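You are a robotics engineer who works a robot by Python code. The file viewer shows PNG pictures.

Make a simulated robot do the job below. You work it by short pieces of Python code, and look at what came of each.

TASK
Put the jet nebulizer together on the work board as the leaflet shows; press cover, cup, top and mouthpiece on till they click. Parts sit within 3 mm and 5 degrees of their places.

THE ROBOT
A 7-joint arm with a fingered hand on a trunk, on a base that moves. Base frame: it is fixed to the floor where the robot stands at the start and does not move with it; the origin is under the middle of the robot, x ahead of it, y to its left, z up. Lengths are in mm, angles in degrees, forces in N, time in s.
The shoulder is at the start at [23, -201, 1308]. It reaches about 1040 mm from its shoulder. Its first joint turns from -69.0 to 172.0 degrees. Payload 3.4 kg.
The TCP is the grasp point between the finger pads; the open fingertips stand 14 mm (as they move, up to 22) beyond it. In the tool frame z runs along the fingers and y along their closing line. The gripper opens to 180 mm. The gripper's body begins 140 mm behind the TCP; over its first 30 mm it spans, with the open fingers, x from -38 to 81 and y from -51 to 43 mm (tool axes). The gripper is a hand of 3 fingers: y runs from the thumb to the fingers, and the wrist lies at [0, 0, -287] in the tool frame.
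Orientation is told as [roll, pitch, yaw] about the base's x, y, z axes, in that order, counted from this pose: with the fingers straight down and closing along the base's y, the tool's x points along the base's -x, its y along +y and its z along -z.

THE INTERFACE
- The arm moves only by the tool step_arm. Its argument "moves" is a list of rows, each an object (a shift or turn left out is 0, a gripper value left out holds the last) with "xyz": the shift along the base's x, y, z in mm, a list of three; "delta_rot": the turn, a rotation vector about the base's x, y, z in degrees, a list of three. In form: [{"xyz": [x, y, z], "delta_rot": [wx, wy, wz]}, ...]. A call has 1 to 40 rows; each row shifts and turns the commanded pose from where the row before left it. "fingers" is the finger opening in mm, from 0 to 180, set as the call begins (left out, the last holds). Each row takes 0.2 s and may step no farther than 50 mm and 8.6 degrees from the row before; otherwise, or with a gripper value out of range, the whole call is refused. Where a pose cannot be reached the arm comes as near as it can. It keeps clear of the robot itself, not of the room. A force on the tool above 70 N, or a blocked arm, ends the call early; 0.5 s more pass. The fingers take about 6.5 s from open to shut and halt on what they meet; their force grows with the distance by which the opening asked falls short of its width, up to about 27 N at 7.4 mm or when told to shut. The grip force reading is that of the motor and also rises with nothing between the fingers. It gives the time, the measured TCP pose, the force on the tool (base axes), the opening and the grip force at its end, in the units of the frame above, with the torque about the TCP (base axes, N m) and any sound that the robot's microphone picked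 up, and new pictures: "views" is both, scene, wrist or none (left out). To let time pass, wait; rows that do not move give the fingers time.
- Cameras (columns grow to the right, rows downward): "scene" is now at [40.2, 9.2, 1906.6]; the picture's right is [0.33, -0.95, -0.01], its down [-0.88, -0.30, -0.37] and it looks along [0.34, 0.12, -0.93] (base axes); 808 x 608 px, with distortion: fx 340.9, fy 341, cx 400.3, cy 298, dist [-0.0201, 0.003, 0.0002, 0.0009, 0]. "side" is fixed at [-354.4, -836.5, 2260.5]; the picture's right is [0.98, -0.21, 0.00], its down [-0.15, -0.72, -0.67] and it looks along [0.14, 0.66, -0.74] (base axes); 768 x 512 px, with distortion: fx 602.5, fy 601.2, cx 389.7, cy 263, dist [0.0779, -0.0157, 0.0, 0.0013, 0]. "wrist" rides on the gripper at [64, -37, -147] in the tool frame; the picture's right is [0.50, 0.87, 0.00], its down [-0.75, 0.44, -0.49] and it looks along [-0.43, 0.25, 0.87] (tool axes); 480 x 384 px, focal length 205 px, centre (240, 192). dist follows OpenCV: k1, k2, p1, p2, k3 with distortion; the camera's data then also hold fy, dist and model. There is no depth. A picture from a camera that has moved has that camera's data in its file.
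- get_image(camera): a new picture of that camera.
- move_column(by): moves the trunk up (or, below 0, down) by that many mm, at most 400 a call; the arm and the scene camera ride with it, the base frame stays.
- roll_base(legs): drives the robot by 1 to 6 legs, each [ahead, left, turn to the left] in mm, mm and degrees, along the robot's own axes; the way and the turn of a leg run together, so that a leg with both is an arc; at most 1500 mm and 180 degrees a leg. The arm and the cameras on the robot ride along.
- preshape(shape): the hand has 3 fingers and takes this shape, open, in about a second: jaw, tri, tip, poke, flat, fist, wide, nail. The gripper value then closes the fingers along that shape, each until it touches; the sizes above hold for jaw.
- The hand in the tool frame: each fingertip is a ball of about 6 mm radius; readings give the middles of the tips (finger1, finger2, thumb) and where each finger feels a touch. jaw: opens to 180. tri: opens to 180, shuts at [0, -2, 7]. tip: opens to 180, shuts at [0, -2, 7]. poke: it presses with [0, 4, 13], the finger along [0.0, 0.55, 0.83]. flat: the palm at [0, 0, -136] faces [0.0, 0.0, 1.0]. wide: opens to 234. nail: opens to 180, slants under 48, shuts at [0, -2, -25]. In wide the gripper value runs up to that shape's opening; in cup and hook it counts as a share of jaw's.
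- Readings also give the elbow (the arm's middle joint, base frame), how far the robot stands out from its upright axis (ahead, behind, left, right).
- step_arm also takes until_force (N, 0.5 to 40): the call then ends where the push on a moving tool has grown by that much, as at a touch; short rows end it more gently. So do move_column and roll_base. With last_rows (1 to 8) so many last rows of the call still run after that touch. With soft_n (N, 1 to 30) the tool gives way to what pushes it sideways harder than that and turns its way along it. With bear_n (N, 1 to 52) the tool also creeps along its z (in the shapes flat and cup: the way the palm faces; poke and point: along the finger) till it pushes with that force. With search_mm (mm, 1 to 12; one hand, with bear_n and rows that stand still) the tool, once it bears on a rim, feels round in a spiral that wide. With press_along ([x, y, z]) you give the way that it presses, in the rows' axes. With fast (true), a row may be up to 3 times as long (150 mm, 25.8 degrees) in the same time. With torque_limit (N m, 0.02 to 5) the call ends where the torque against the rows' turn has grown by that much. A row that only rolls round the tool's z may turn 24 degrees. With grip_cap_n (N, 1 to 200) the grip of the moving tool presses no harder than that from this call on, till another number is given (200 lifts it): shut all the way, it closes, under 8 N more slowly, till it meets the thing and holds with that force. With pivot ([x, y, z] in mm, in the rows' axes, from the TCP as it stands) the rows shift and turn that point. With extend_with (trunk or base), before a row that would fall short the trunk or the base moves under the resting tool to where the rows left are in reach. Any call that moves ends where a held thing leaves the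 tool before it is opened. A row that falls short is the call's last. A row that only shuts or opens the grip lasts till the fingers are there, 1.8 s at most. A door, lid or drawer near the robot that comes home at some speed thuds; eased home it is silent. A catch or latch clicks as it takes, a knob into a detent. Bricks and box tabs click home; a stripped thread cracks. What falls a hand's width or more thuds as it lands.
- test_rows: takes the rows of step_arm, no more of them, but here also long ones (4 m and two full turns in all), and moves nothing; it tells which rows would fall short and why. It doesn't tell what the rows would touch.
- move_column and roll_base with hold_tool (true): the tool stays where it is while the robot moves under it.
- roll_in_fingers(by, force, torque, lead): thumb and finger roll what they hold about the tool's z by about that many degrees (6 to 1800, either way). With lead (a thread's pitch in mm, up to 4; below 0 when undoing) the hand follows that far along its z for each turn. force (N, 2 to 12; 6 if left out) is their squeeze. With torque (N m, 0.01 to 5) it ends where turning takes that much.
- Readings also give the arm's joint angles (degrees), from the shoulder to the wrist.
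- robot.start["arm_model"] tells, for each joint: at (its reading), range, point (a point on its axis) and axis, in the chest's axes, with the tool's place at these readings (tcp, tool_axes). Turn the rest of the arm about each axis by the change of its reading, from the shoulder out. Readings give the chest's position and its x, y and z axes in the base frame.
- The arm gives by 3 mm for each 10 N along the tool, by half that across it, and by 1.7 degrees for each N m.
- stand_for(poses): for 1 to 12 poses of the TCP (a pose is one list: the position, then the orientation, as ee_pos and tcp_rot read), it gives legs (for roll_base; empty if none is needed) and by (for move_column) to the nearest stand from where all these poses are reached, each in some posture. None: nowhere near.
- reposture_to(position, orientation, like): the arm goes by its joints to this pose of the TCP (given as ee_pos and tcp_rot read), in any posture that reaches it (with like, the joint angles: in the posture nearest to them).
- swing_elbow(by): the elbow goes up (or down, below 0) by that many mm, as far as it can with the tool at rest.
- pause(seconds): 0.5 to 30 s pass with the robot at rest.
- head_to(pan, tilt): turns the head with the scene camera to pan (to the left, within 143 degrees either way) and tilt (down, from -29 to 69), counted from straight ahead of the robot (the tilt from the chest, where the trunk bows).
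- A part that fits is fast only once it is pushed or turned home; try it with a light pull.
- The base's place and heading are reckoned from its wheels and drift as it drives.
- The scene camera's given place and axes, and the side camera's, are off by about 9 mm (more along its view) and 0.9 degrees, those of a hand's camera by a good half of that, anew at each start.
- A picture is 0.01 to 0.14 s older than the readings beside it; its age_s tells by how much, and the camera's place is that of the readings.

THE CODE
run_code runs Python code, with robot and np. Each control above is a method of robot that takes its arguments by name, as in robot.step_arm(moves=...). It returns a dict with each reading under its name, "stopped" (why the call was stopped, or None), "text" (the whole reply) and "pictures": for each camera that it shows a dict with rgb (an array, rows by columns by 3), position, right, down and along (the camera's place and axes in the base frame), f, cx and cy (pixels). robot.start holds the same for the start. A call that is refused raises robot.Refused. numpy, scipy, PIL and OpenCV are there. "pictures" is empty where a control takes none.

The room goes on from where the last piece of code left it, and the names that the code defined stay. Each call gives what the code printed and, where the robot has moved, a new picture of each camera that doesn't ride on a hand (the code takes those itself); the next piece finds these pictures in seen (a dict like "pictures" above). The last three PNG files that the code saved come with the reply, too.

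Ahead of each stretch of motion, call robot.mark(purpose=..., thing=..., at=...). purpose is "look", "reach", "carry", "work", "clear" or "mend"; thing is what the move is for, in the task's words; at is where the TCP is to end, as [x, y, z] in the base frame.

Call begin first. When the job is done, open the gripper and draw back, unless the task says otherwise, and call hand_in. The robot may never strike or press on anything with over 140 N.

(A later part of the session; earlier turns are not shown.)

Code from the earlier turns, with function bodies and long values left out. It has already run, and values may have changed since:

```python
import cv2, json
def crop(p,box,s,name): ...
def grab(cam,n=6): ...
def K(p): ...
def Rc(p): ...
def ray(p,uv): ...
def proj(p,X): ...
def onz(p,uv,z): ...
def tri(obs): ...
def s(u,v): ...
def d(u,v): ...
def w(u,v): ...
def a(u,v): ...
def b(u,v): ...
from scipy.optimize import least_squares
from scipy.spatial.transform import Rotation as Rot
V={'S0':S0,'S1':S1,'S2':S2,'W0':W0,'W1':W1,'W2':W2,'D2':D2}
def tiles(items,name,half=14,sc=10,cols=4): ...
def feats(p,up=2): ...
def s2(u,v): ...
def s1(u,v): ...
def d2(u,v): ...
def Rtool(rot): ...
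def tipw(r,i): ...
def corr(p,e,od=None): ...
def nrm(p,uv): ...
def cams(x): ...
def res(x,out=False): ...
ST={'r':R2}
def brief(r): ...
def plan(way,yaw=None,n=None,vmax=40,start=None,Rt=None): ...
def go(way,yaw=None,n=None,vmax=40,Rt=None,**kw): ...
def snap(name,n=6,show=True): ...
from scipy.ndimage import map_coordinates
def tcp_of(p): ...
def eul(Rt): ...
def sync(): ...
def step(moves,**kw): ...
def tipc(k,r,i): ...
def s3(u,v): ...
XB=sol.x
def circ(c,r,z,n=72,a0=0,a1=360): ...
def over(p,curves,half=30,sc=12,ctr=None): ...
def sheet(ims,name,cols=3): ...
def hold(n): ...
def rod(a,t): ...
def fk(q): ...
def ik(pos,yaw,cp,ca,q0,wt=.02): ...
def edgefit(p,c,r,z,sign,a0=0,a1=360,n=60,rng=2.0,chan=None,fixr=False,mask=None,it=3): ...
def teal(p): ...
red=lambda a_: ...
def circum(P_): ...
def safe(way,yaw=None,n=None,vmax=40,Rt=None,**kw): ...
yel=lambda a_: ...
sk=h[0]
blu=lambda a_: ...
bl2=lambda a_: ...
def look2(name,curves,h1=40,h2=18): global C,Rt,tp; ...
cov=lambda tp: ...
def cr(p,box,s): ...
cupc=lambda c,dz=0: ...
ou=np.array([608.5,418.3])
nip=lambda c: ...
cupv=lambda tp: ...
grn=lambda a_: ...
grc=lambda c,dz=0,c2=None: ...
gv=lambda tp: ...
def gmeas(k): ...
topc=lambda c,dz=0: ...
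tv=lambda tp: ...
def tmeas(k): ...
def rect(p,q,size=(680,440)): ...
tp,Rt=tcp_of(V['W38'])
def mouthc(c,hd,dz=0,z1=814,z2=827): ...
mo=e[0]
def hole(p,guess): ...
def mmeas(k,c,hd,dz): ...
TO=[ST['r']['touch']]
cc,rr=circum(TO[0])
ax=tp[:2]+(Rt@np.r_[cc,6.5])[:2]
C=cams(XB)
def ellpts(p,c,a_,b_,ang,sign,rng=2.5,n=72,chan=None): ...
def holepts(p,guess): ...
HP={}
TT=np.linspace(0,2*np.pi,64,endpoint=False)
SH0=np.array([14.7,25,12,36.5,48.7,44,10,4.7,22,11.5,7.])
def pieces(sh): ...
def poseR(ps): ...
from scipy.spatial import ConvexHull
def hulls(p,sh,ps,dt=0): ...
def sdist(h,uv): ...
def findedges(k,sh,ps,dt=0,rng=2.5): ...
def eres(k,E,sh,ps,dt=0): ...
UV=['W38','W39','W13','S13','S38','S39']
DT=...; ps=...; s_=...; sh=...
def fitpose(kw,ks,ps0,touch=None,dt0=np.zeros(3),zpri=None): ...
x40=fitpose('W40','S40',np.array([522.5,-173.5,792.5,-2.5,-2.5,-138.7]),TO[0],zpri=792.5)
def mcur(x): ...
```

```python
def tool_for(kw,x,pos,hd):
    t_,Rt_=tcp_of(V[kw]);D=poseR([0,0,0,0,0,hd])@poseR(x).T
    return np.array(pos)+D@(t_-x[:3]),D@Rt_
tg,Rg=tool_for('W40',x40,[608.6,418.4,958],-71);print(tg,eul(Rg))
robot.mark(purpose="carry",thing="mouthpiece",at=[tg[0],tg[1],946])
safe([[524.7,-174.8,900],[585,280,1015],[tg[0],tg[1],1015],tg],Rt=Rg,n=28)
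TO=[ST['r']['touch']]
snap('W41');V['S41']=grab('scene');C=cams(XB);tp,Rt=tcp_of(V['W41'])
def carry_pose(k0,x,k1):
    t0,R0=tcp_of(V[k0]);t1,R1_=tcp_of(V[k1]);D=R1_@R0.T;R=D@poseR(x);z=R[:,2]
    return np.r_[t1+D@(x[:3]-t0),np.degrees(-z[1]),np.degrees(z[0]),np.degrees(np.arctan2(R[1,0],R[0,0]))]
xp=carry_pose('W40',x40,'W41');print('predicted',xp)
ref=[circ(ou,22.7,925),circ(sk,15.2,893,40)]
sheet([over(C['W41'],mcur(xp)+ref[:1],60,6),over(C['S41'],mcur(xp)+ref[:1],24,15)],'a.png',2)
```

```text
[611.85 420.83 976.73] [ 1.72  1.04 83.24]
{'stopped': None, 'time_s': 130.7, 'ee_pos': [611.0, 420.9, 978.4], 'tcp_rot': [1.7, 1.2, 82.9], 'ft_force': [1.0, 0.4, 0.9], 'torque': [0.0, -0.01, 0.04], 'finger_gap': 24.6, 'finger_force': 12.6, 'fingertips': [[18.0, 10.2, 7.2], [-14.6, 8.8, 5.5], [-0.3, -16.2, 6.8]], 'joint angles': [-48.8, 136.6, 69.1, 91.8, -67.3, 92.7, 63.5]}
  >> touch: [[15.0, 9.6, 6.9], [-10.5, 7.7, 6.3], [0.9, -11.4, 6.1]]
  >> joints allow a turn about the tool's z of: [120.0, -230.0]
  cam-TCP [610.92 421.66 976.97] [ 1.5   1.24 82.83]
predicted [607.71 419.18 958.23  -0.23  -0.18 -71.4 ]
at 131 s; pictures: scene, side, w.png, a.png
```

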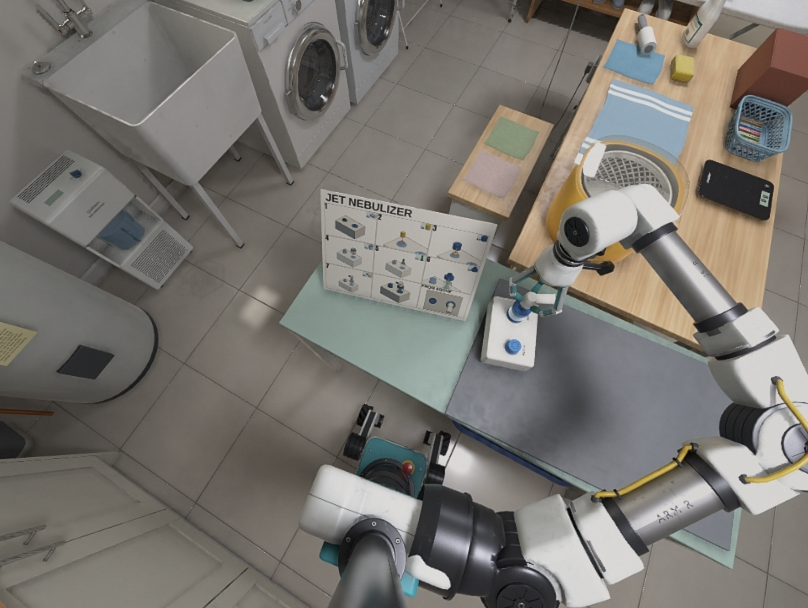

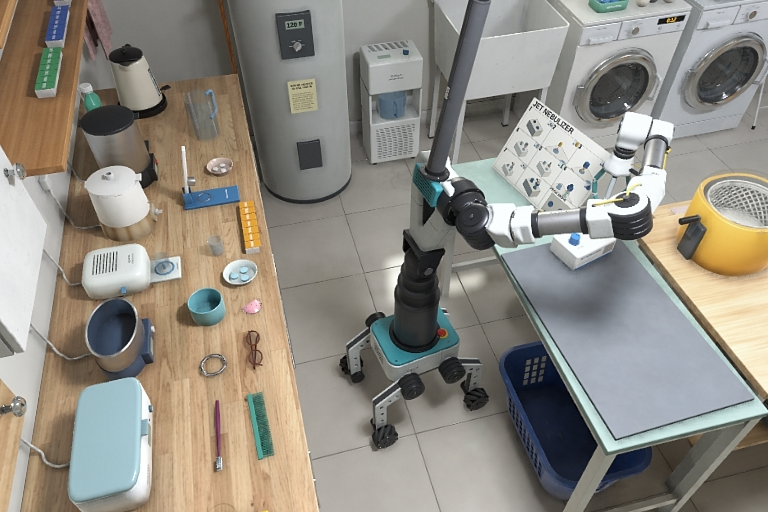

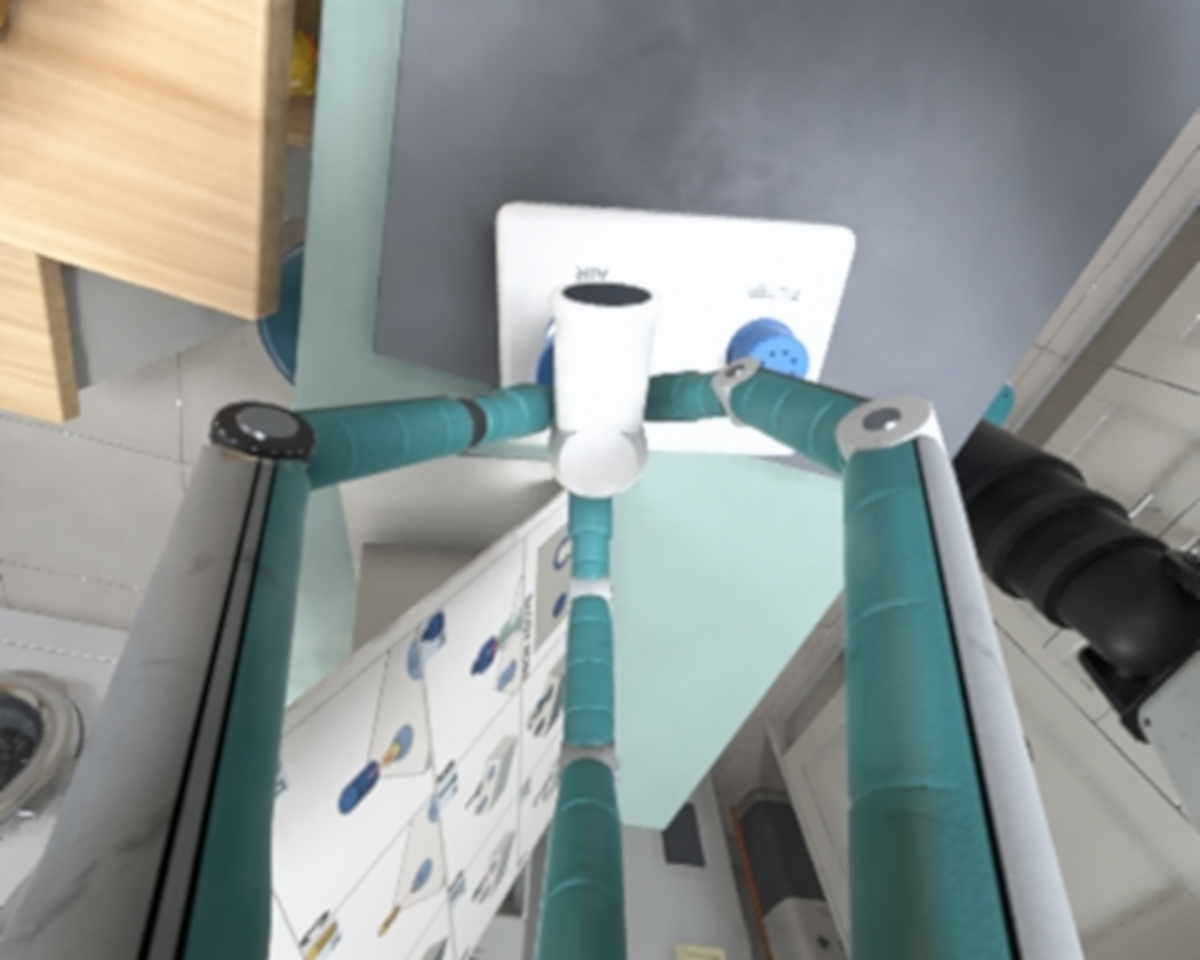

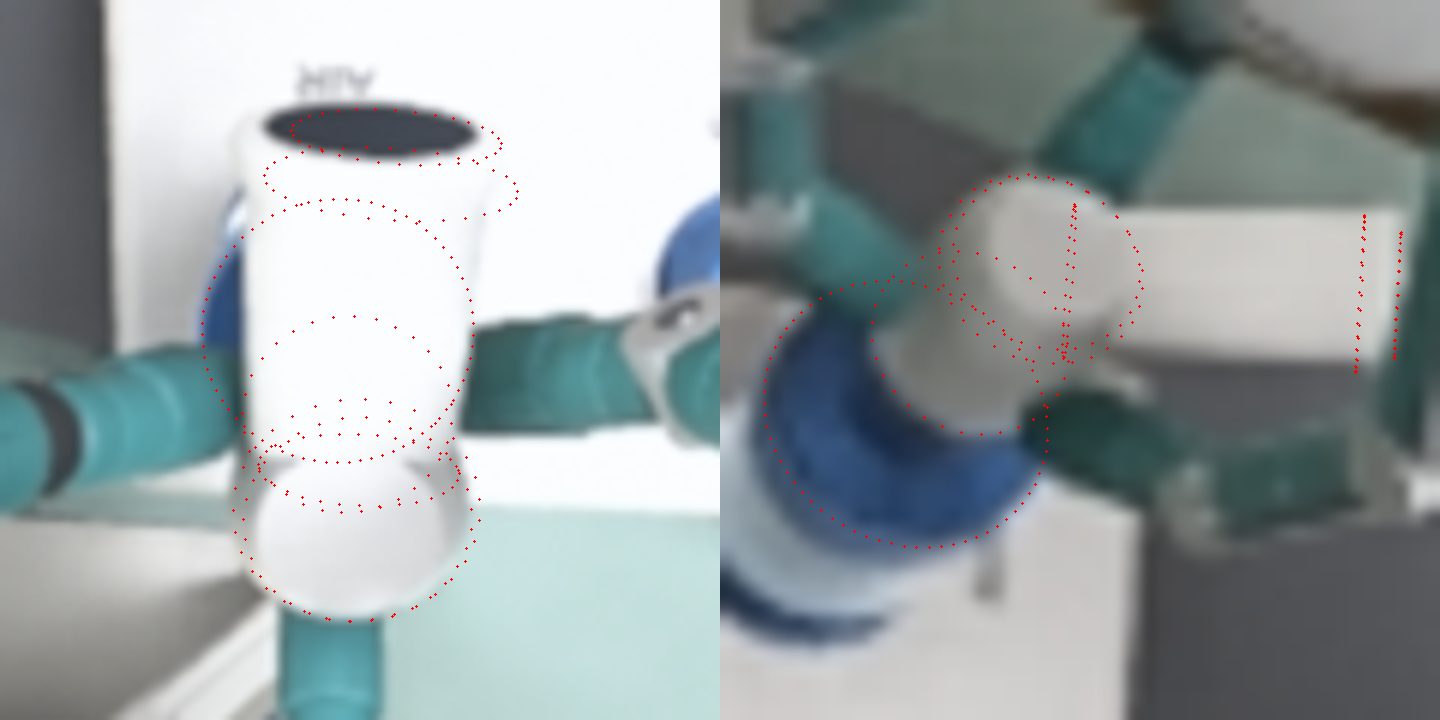

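```python
x41=fitpose('W41','S41',xp+[.6,.2,0,0,0,1.3],TO[0],zpri=958.2)
ca_,sa_=np.cos(np.radians(19)),np.sin(np.radians(19));EX=np.array([ca_,sa_]);EY=np.array([-sa_,ca_])
def plane(k,x0,x1,y0,y1,z=867,res=.25):
    xs=np.arange(x0,x1,res);ys=np.arange(y1,y0,-res);X,Y=np.meshgrid(xs,ys)
    Pw=np.c_[ou+np.outer(X.ravel(),EX)+np.outer(Y.ravel(),EY),np.full(X.size,z)];uv=proj(C[k],Pw)
    return np.stack([map_coordinates(C[k]['rgbf'][...,c],uv[:,::-1].T,order=3).reshape(X.shape) for c in range(3)],-1),X,Y
def label(k,box):
    im,X,Y=plane(k,*box);g=im.mean(2);bg=np.percentile(g,80);wv=np.clip(bg-g-12,0,None)
    return np.array([(wv*X).sum(),(wv*Y).sum()])/wv.sum()
ims=[]
for k in ['W21','W27','W31','W37','W41']:
    a_=label(k,(-12,12,-41,-28.5));f__=label(k,(-106,-70,-41,-27))
    if k!='W41':
        dd=edgefit(C[k],ou,22,869,1,195,285,chan=red,fixr=True,rng=2.5)[0]-ou;dd=np.array([dd@EX,dd@EY])
    else: dd=np.zeros(2)
    print(k,'AIR',a_,'FILTER',f__,'disc',dd,'rel',a_-dd,f__-dd)
    if k in('W37','W41'): ims.append(np.clip(plane(k,-135,55,-65,30,res=.2)[0],0,255).astype(np.uint8))
p=C['W37'];print('W37 top',edgefit(p,ou+1,22.7,925,1,0,360,chan=red,rng=2),edgefit(p,ou+1,8,944,1,chan=blu,rng=2),edgefit(p,ou,22,869,1,195,285,chan=red,fixr=True,rng=2.5))
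print('S41 top',edgefit(C['S41'],ou,22.7,912,1,120,215,chan=red,rng=3,fixr=True),'disc',edgefit(C['S41'],ou,22,869,1,120,215,chan=red,rng=3,fixr=True))
sheet(ims,'b.png',1)
sheet([over(C['W41'],mcur(x41)+ref[:1],60,6),over(C['S41'],[c+x41[6:] for c in mcur(x41)]+ref[:1],24,15)],'a.png',2)
```

```text
pose [607.78 418.76 958.37  -0.91   1.92 -70.4 ] dt [-0.4  -0.53 -0.38] sd [0.34 0.25 0.26 0.31 0.67 0.29] med 0.1452680393639909
W21 AIR [  0.72 -32.66] FILTER [-85.83 -29.08] disc [-0.18  0.08] rel [  0.9  -32.74] [-85.65 -29.16]
W27 AIR [  1.76 -33.25] FILTER [-85.34 -29.65] disc [ 1.19 -0.44] rel [  0.57 -32.81] [-86.54 -29.21]
W31 AIR [  1.6  -32.09] FILTER [-83.41 -28.89] disc [1.03 0.59] rel [  0.57 -32.68] [-84.44 -29.48]
W37 AIR [  1.55 -33.58] FILTER [-84.44 -29.89] disc [ 1.23 -0.99] rel [  0.32 -32.58] [-85.66 -28.9 ]
W41 AIR [ -1.01 -30.91] FILTER [-84.19 -28.53] disc [0. 0.] rel [ -1.01 -30.91] [-84.19 -28.53]
W37 top (array([610.06, 418.19]), 22.38, 51, 0.4) (array([610.26, 418.5 ]), 8.09, 60, 0.25) (array([609.99, 417.76]), 22.0, 60, 0.1)
S41 top (array([609.3 , 417.72]), 22.7, 60, 0.23) disc (array([608.65, 418.18]), 22.0, 60, 0.2)
at 131 s; pictures: b.png, a.png
```

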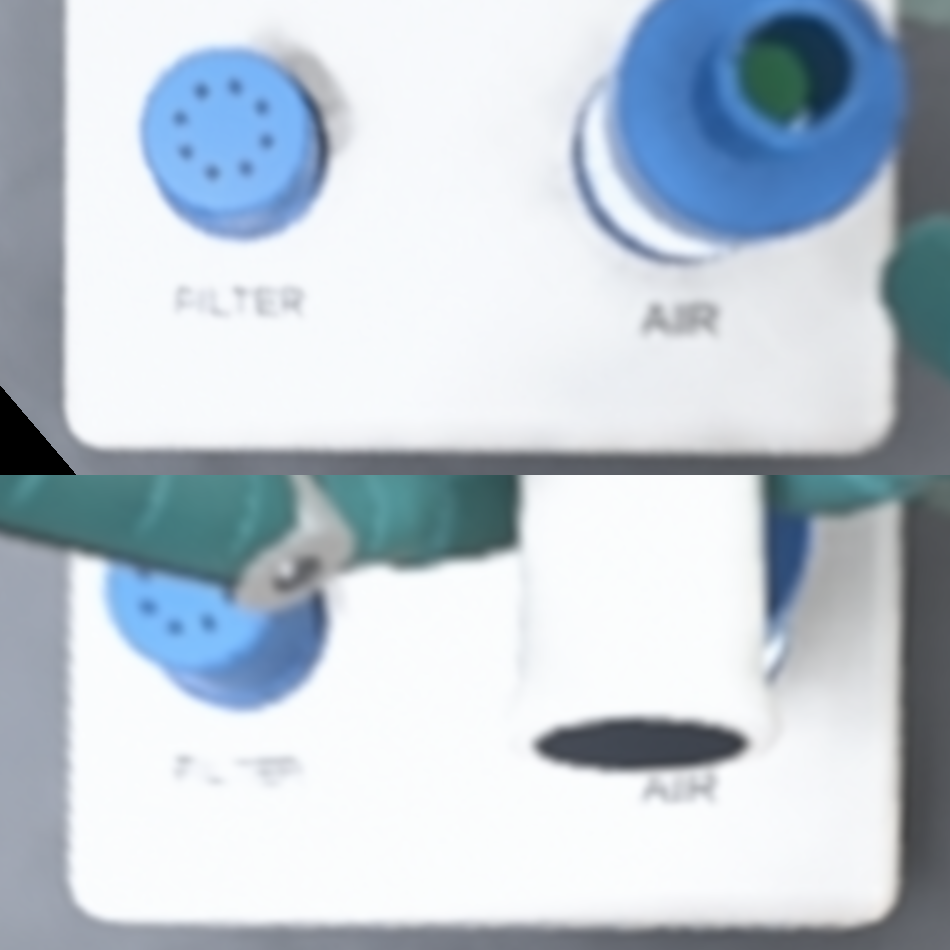

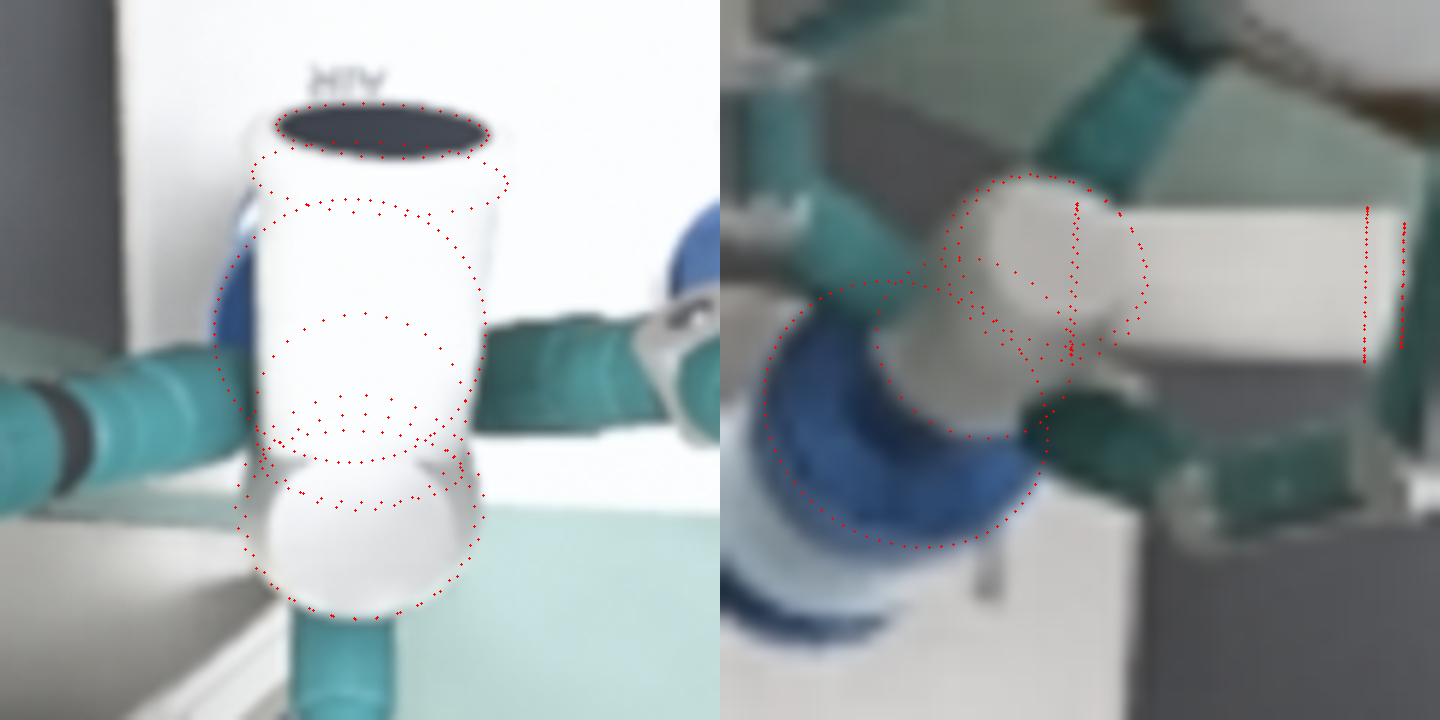

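```python
step([{'xyz':[.8,.1,-3],'delta_rot':[.3,-.65,-.45]},{'xyz':[.8,.1,-4],'delta_rot':[.3,-.65,-.45]},{'xyz':[0,0,-3]}]+[{'xyz':[0,0,-2]}]*6,until_force=5,pivot=[-3.1,-2.9,-18.6])
TO=[ST['r']['touch']]
snap('W42',show=False);V['S42']=grab('scene');C=cams(XB);tp,Rt=tcp_of(V['W42'])
xp=carry_pose('W41',x41,'W42');print('predicted',xp)
x42=fitpose('W42','S42',xp,TO[0],zpri=xp[2])
sheet([over(C['W42'],mcur(x42)+ref[:1],60,6),over(C['S42'],[c+x42[6:] for c in mcur(x42)]+ref[:1],24,15)],'a.png',2)
```

```text
{'stopped': None, 'time_s': 133.2, 'ee_pos': [613.3, 421.5, 957.6], 'tcp_rot': [0.5, 0.2, 82.2], 'ft_force': [0.3, 0.0, 1.4], 'torque': [-0.04, -0.03, 0.03], 'finger_gap': 25.8, 'finger_force': 18.3, 'fingertips': [[18.7, 11.1, 8.0], [-13.8, 10.2, 5.5], [-0.1, -15.1, 5.7]], 'joint angles': [-50.1, 135.2, 69.1, 94.1, -69.2, 90.0, 65.1]}
  >> touch: [[15.8, 9.9, 7.3], [-10.9, 8.5, 6.0], [0.9, -12.4, 6.1]]
  >> joints allow a turn about the tool's z of: [110.0, -240.0]
  cam-TCP [612.35 420.47 958.1 ] [ 0.41  0.24 82.22]
predicted [609.58 417.88 939.39  -0.05   0.7  -70.99]
pose [608.85 417.53 939.92  -0.67   0.15 -70.68] dt [-0.64  0.48 -0.59] sd [0.32 0.26 0.27 0.3  0.63 0.28] med 0.15536860037623512
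at 133 s; pictures: scene, side, a.png
```

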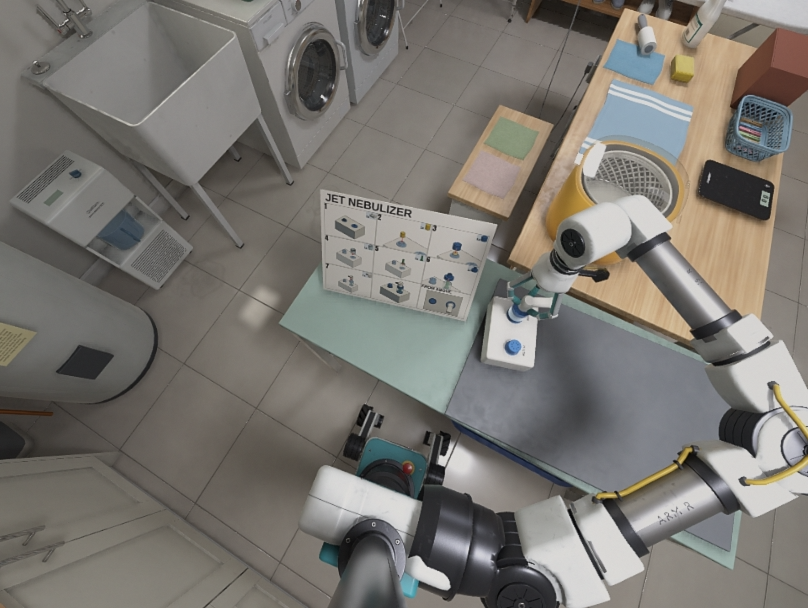

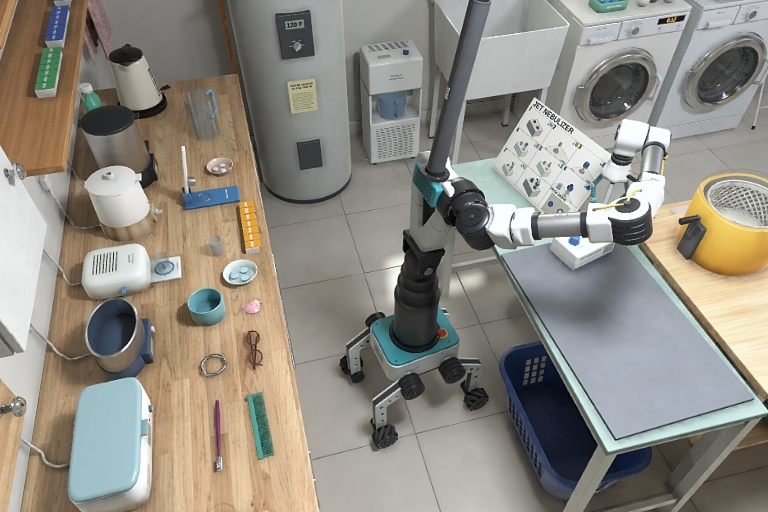

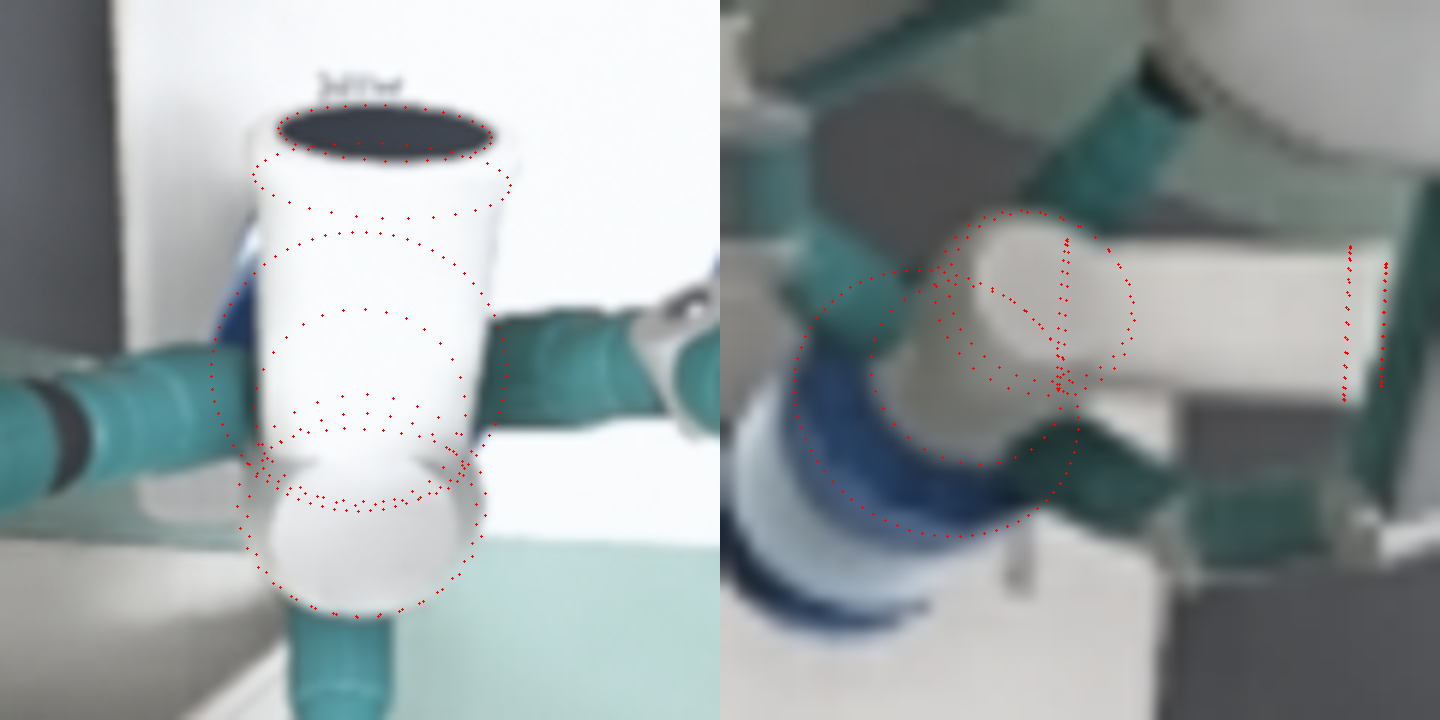

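```python
robot.mark(purpose="work",thing="mouthpiece",at=[612.5,421,945])
step([{'xyz':[0,0,-2]}]*9,until_force=6)
TO=[ST['r']['touch']]
snap('W43',show=False);V['S43']=grab('scene');C=cams(XB);tp,Rt=tcp_of(V['W43'])
xp=carry_pose('W42',x42,'W43');print('predicted',xp)
x43=fitpose('W43','S43',xp,None,zpri=xp[2])
sheet([over(C['W43'],mcur(x43)+ref[:1],60,6),over(C['S43'],[c+x43[6:] for c in mcur(x43)]+ref[:1],24,15)],'a.png',2)
```

```text
{'stopped': "stopped in row 6: the force on the tool changed by as much as was asked; the commanded pose now lies on the row's line, as far along as the tool got", 'time_s': 134.9, 'ee_pos': [613.2, 421.3, 951.9], 'tcp_rot': [0.6, 0.2, 82.3], 'ft_force': [-0.4, 0.4, 1.3], 'torque': [0.02, 0.0, 0.01], 'finger_gap': 25.7, 'finger_force': 17.7, 'fingertips': [[17.7, 11.6, 6.2], [-13.8, 10.2, 5.5], [-0.1, -15.1, 5.7]], 'joint angles': [-50.2, 135.3, 68.5, 94.2, -69.3, 89.3, 65.0]}
  >> touch: [[15.4, 10.2, 6.1], [-10.5, 8.8, 5.9], [0.9, -11.7, 6.3]]
  >> joints allow a turn about the tool's z of: [110.0, -240.0]
  >> stopped in row 6: the force on the tool changed by as much as was asked; the commanded pose now lies on the row's line, as far along as the tool got
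  cam-TCP [612.5  419.49 950.92] [ 0.58  0.33 82.27]
predicted [608.95 416.52 932.76  -0.73   0.34 -70.62]
pose [608.99 416.55 932.7   -0.81   0.57 -70.3 ] dt [ 0.03  1.7  -0.29] sd [0.32 0.27 0.27 0.32 0.65 0.29] med 0.08943829379325763
at 135 s; pictures: scene, side, a.png
```

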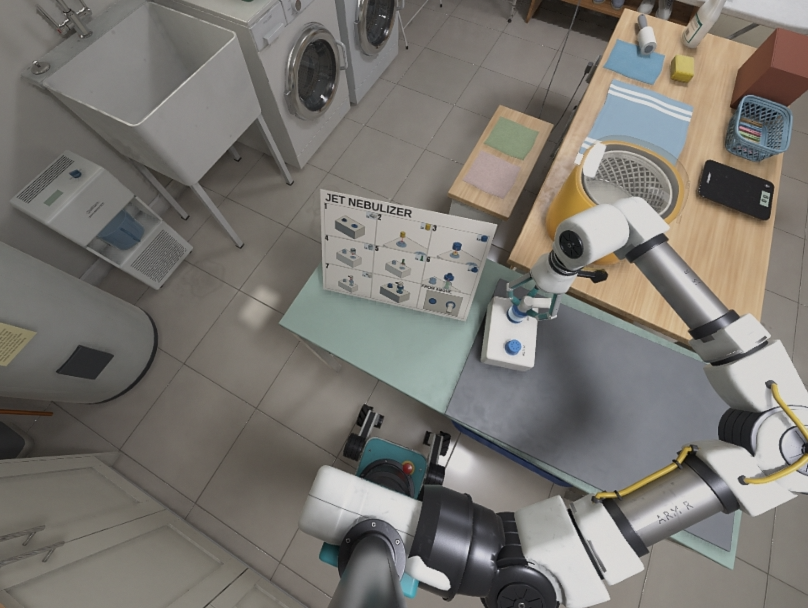

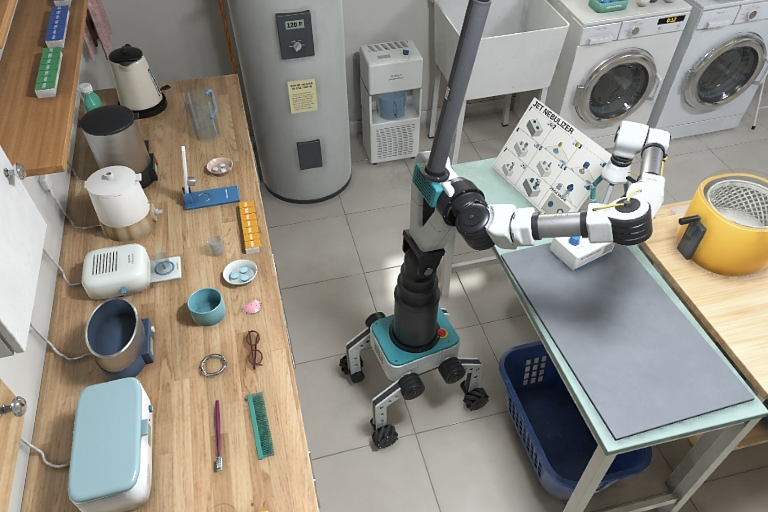

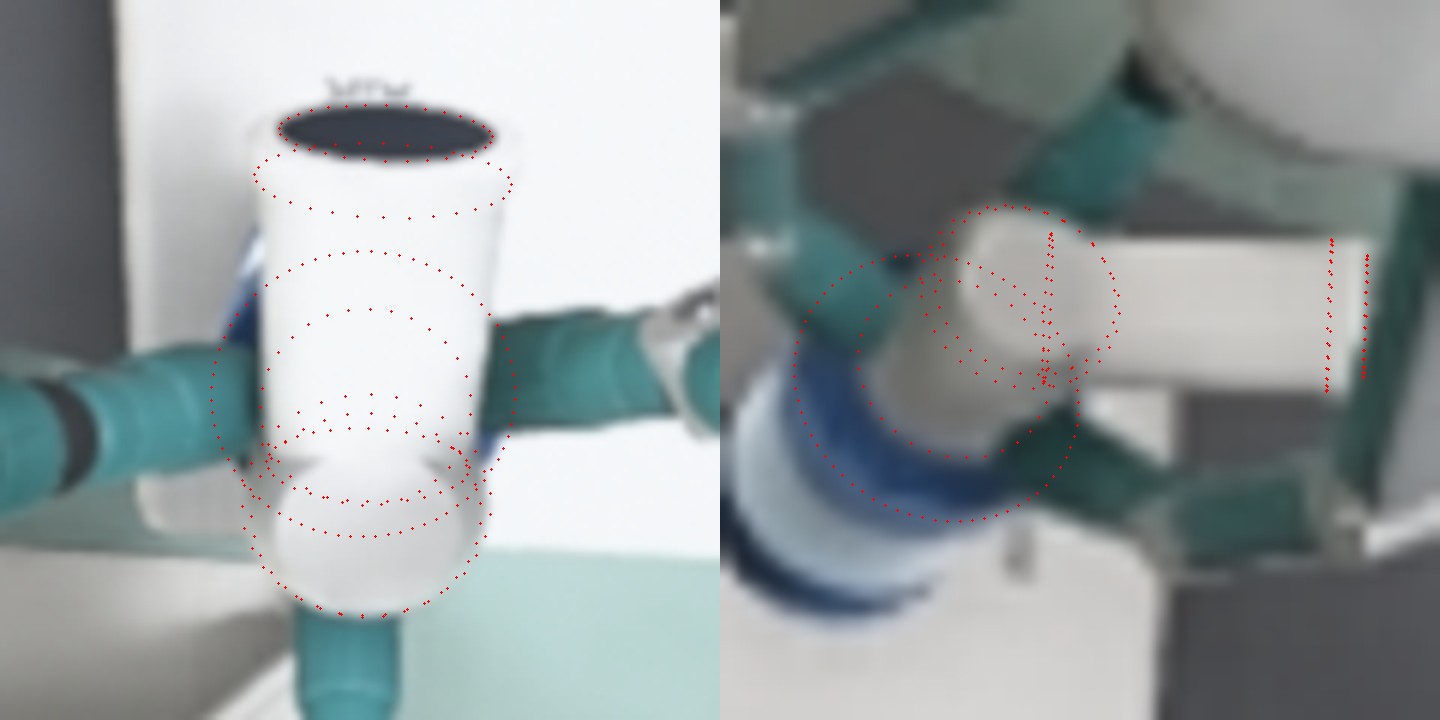

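```python
step([{'xyz':[0,0,-1.5]}]*4+hold(2))
```

```text
{'stopped': None, 'time_s': 136.7, 'ee_pos': [613.0, 421.5, 951.7], 'tcp_rot': [0.5, 0.1, 82.3], 'ft_force': [0.3, -0.3, 10.8], 'torque': [-0.02, 0.01, -0.03], 'finger_gap': 26.3, 'finger_force': 18.0, 'fingertips': [[19.3, 11.9, 6.4], [-13.8, 10.2, 5.5], [-0.1, -15.1, 5.7]], 'joint angles': [-50.2, 135.3, 68.3, 94.4, -69.5, 88.9, 65.0]}
  >> mean force: [1.61, -1.02, 9.83]
  >> touch: [[16.3, 10.2, 6.2], [-10.9, 8.9, 5.9], [1.1, -12.2, 6.0]]
  >> joints allow a turn about the tool's z of: [110.0, -240.0]
  cam-TCP [613.38 420.95 950.37] [ 0.36  0.15 82.31]
at 137 s; pictures: scene, side
```

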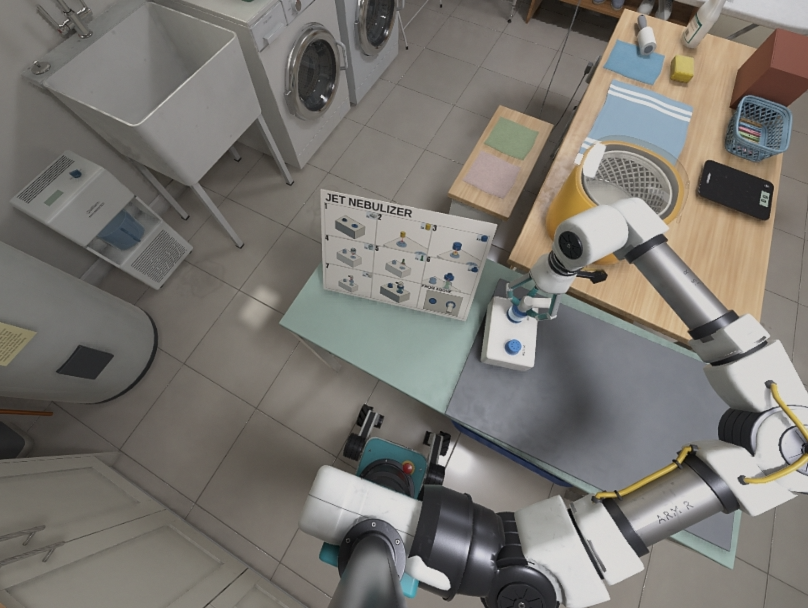

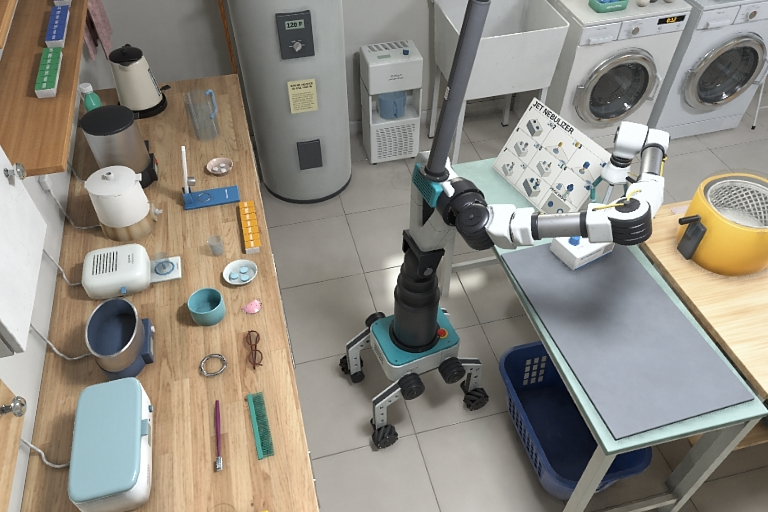

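```python
snap('W44',show=False);V['S44']=grab('scene');V['D44']=grab('side');C=cams(XB);tp,Rt=tcp_of(V['W44'])
xp=carry_pose('W43',x43,'W44');print('predicted',xp)
x44=fitpose('W44','S44',xp,None,zpri=xp[2])
sheet([over(C['W44'],mcur(x44)+ref[:1],60,6),over(C['S44'],[c+x44[6:] for c in mcur(x44)]+ref[:1],24,15)],'a.png',2)
sheet([cr(V['S43'],(498,282,554,338),12),cr(V['S44'],(498,282,554,338),12)],'b.png',2)
```

```text
predicted [609.95 418.06 932.13  -0.66   0.33 -70.27]
pose [609.86 417.77 933.43  -0.8    0.46 -70.28] dt [-1.12  0.34 -0.78] sd [0.31 0.27 0.27 0.31 0.64 0.28] med 0.1269741867453149
at 137 s; pictures: a.png, b.png
```

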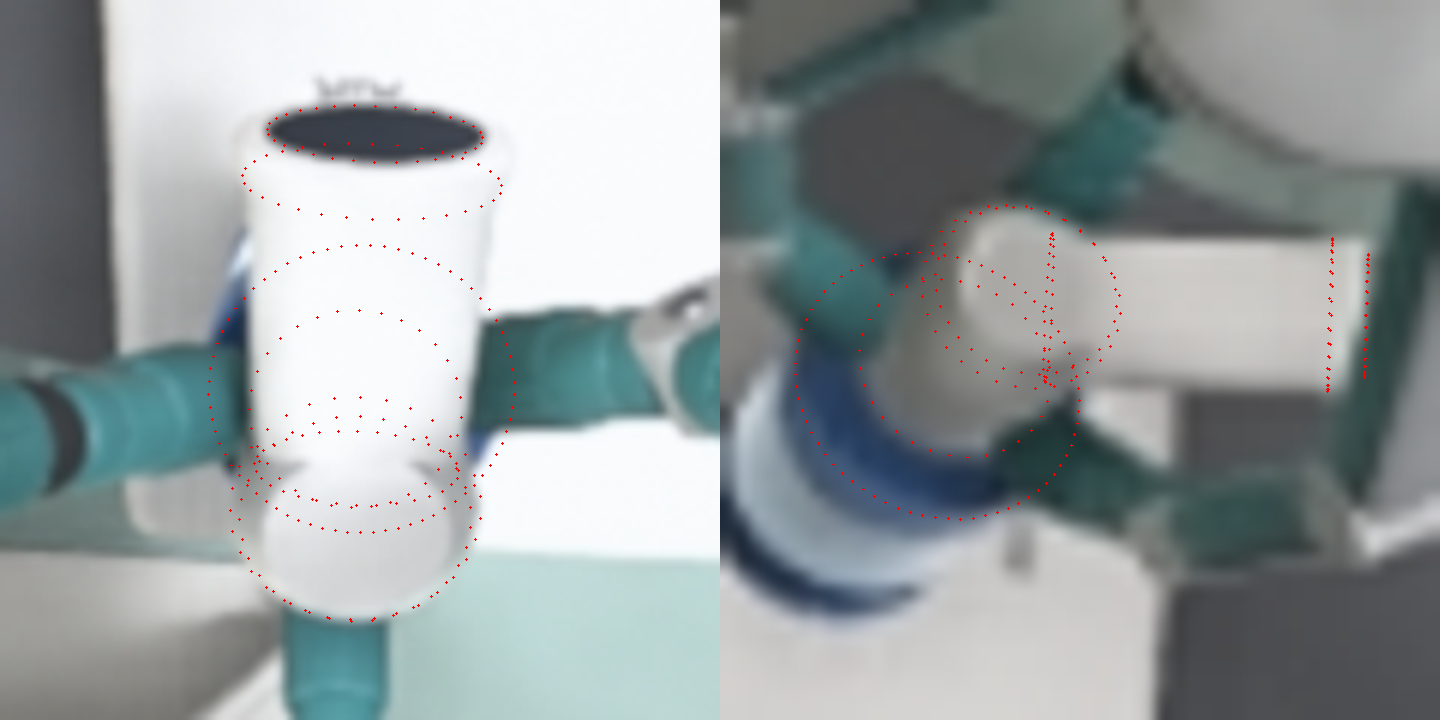

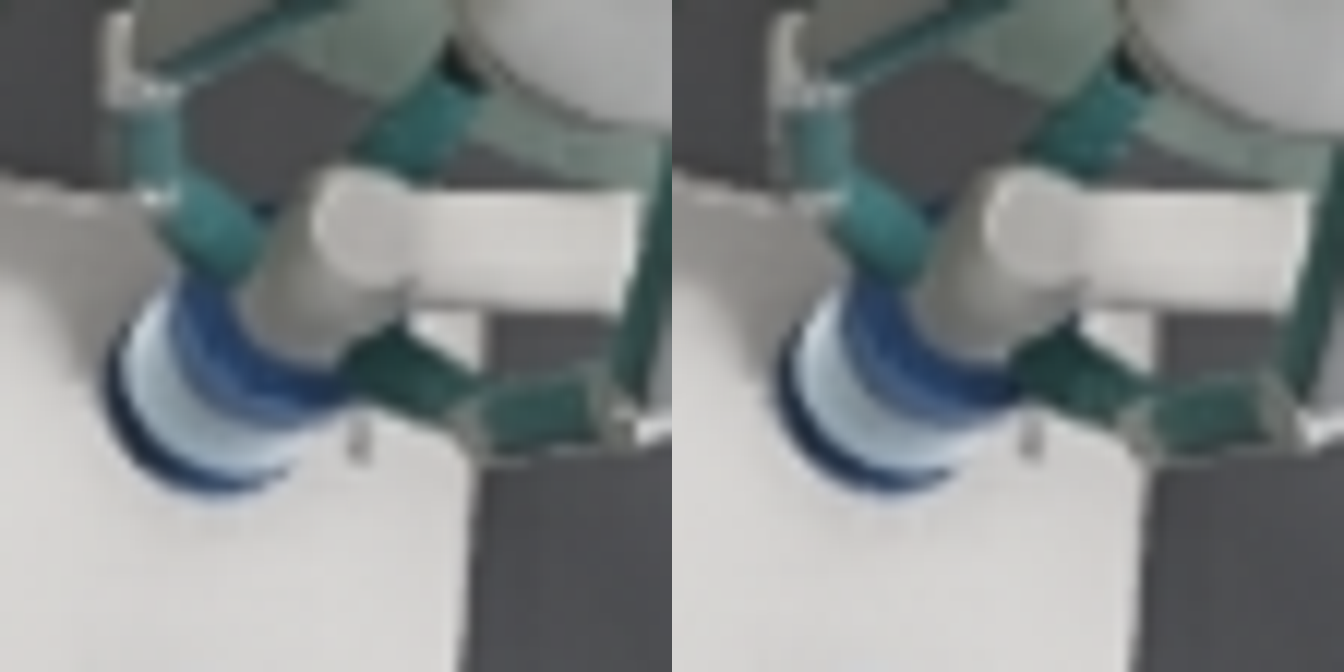

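```python
step([{'xyz':[0.1,-0.05,-1.25]}]*4+hold(2))
```

```text
{'stopped': None, 'time_s': 138.6, 'ee_pos': [613.2, 420.8, 946.1], 'tcp_rot': [0.5, 0.1, 82.3], 'ft_force': [0.8, -1.0, 11.6], 'torque': [-0.04, 0.03, -0.01], 'finger_gap': 26.6, 'finger_force': 18.3, 'fingertips': [[19.3, 11.9, 6.4], [-13.8, 10.2, 5.5], [-0.1, -15.1, 5.7]], 'joint angles': [-50.5, 135.2, 68.0, 94.5, -69.6, 88.5, 65.0]}
  >> mean force: [0.73, -1.0, 11.89]
  >> touch: [[16.9, 10.3, 5.8], [-11.0, 8.4, 5.8], [0.7, -12.2, 5.5]]
  >> joints allow a turn about the tool's z of: [110.0, -240.0]
  >> heard: snap
  cam-TCP [613.5  420.96 946.22] [ 0.25  0.22 82.26]
at 139 s; pictures: scene, side
```

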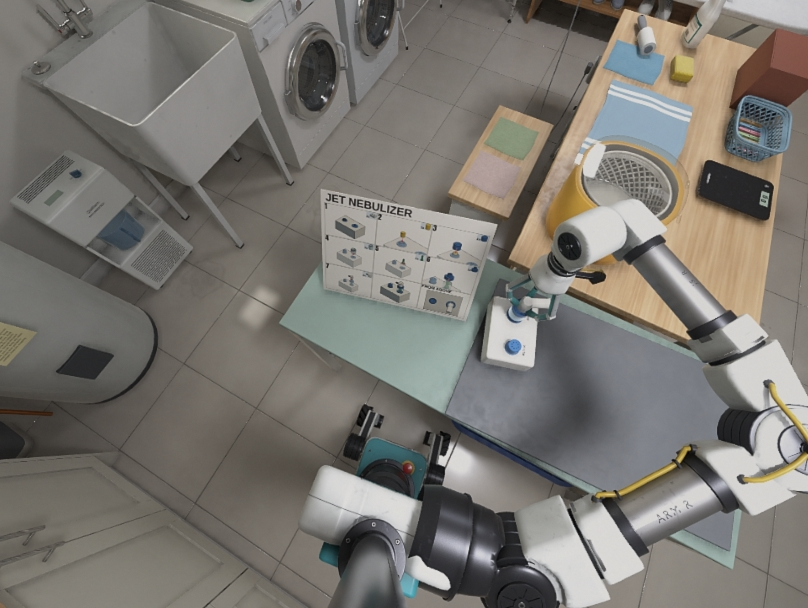

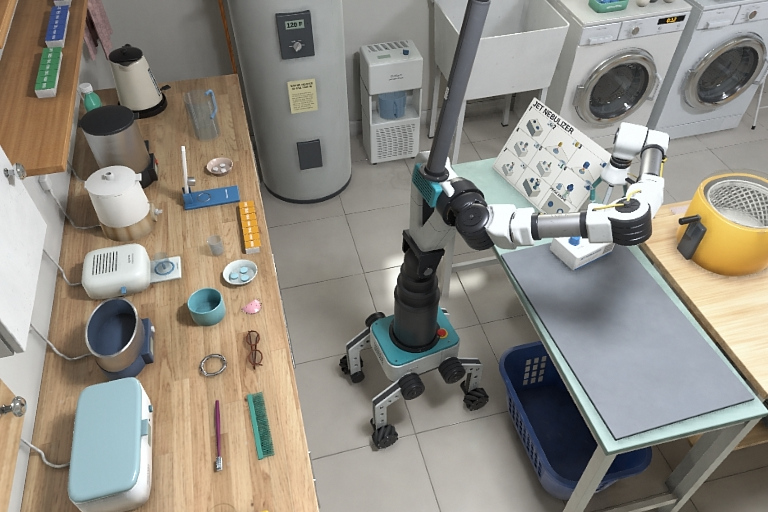

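```python
r=step([{'xyz':[0,0,2]},{'xyz':[0,0,2.5]},{'xyz':[0,0,2.3]},{'xyz':[0,0,1.5]}]+hold(3))
fz=r['mean force'][2]
if fz>-1.8:
    r=step([{'xyz':[0,0,min((fz+3)/1.9,2.5)]}]+hold(3))
snap('W45',show=False);V['S45']=grab('scene');C=cams(XB);tp,Rt=tcp_of(V['W45'])
xp=carry_pose('W43',x43,'W45');print('predicted',xp)
x45=fitpose('W45','S45',xp,None,zpri=xp[2])
sheet([cr(V['S44'],(498,282,554,338),12),cr(V['S45'],(498,282,554,338),12)],'b.png',2)
```

```text
{'stopped': None, 'time_s': 140.6, 'ee_pos': [612.9, 421.7, 948.1], 'tcp_rot': [0.6, 0.2, 82.3], 'ft_force': [-0.4, 0.0, -3.1], 'torque': [0.01, 0.02, 0.05], 'finger_gap': 25.5, 'finger_force': 18.2, 'fingertips': [[16.7, 12.0, 6.1], [-13.8, 10.2, 5.5], [-0.1, -15.1, 5.7]], 'joint angles': [-50.0, 135.2, 67.8, 94.6, -69.3, 88.7, 65.0]}
  >> mean force: [-0.21, 0.75, -2.85]
  >> touch: [[16.0, 9.7, 5.5], [-11.1, 8.6, 6.0], [0.8, -12.5, 6.3]]
  >> joints allow a turn about the tool's z of: [110.0, -240.0]
  cam-TCP [613.78 420.61 947.87] [ 0.52  0.25 82.19]
predicted [610.29 417.7  929.64  -0.74   0.5  -70.39]
pose [610.17 417.9  929.08  -0.61   0.63 -70.26] dt [-0.98 -0.42 -0.57] sd [0.34 0.26 0.28 0.32 0.67 0.29] med 0.14269126012140987
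at 141 s; pictures: scene, side, b.png
```

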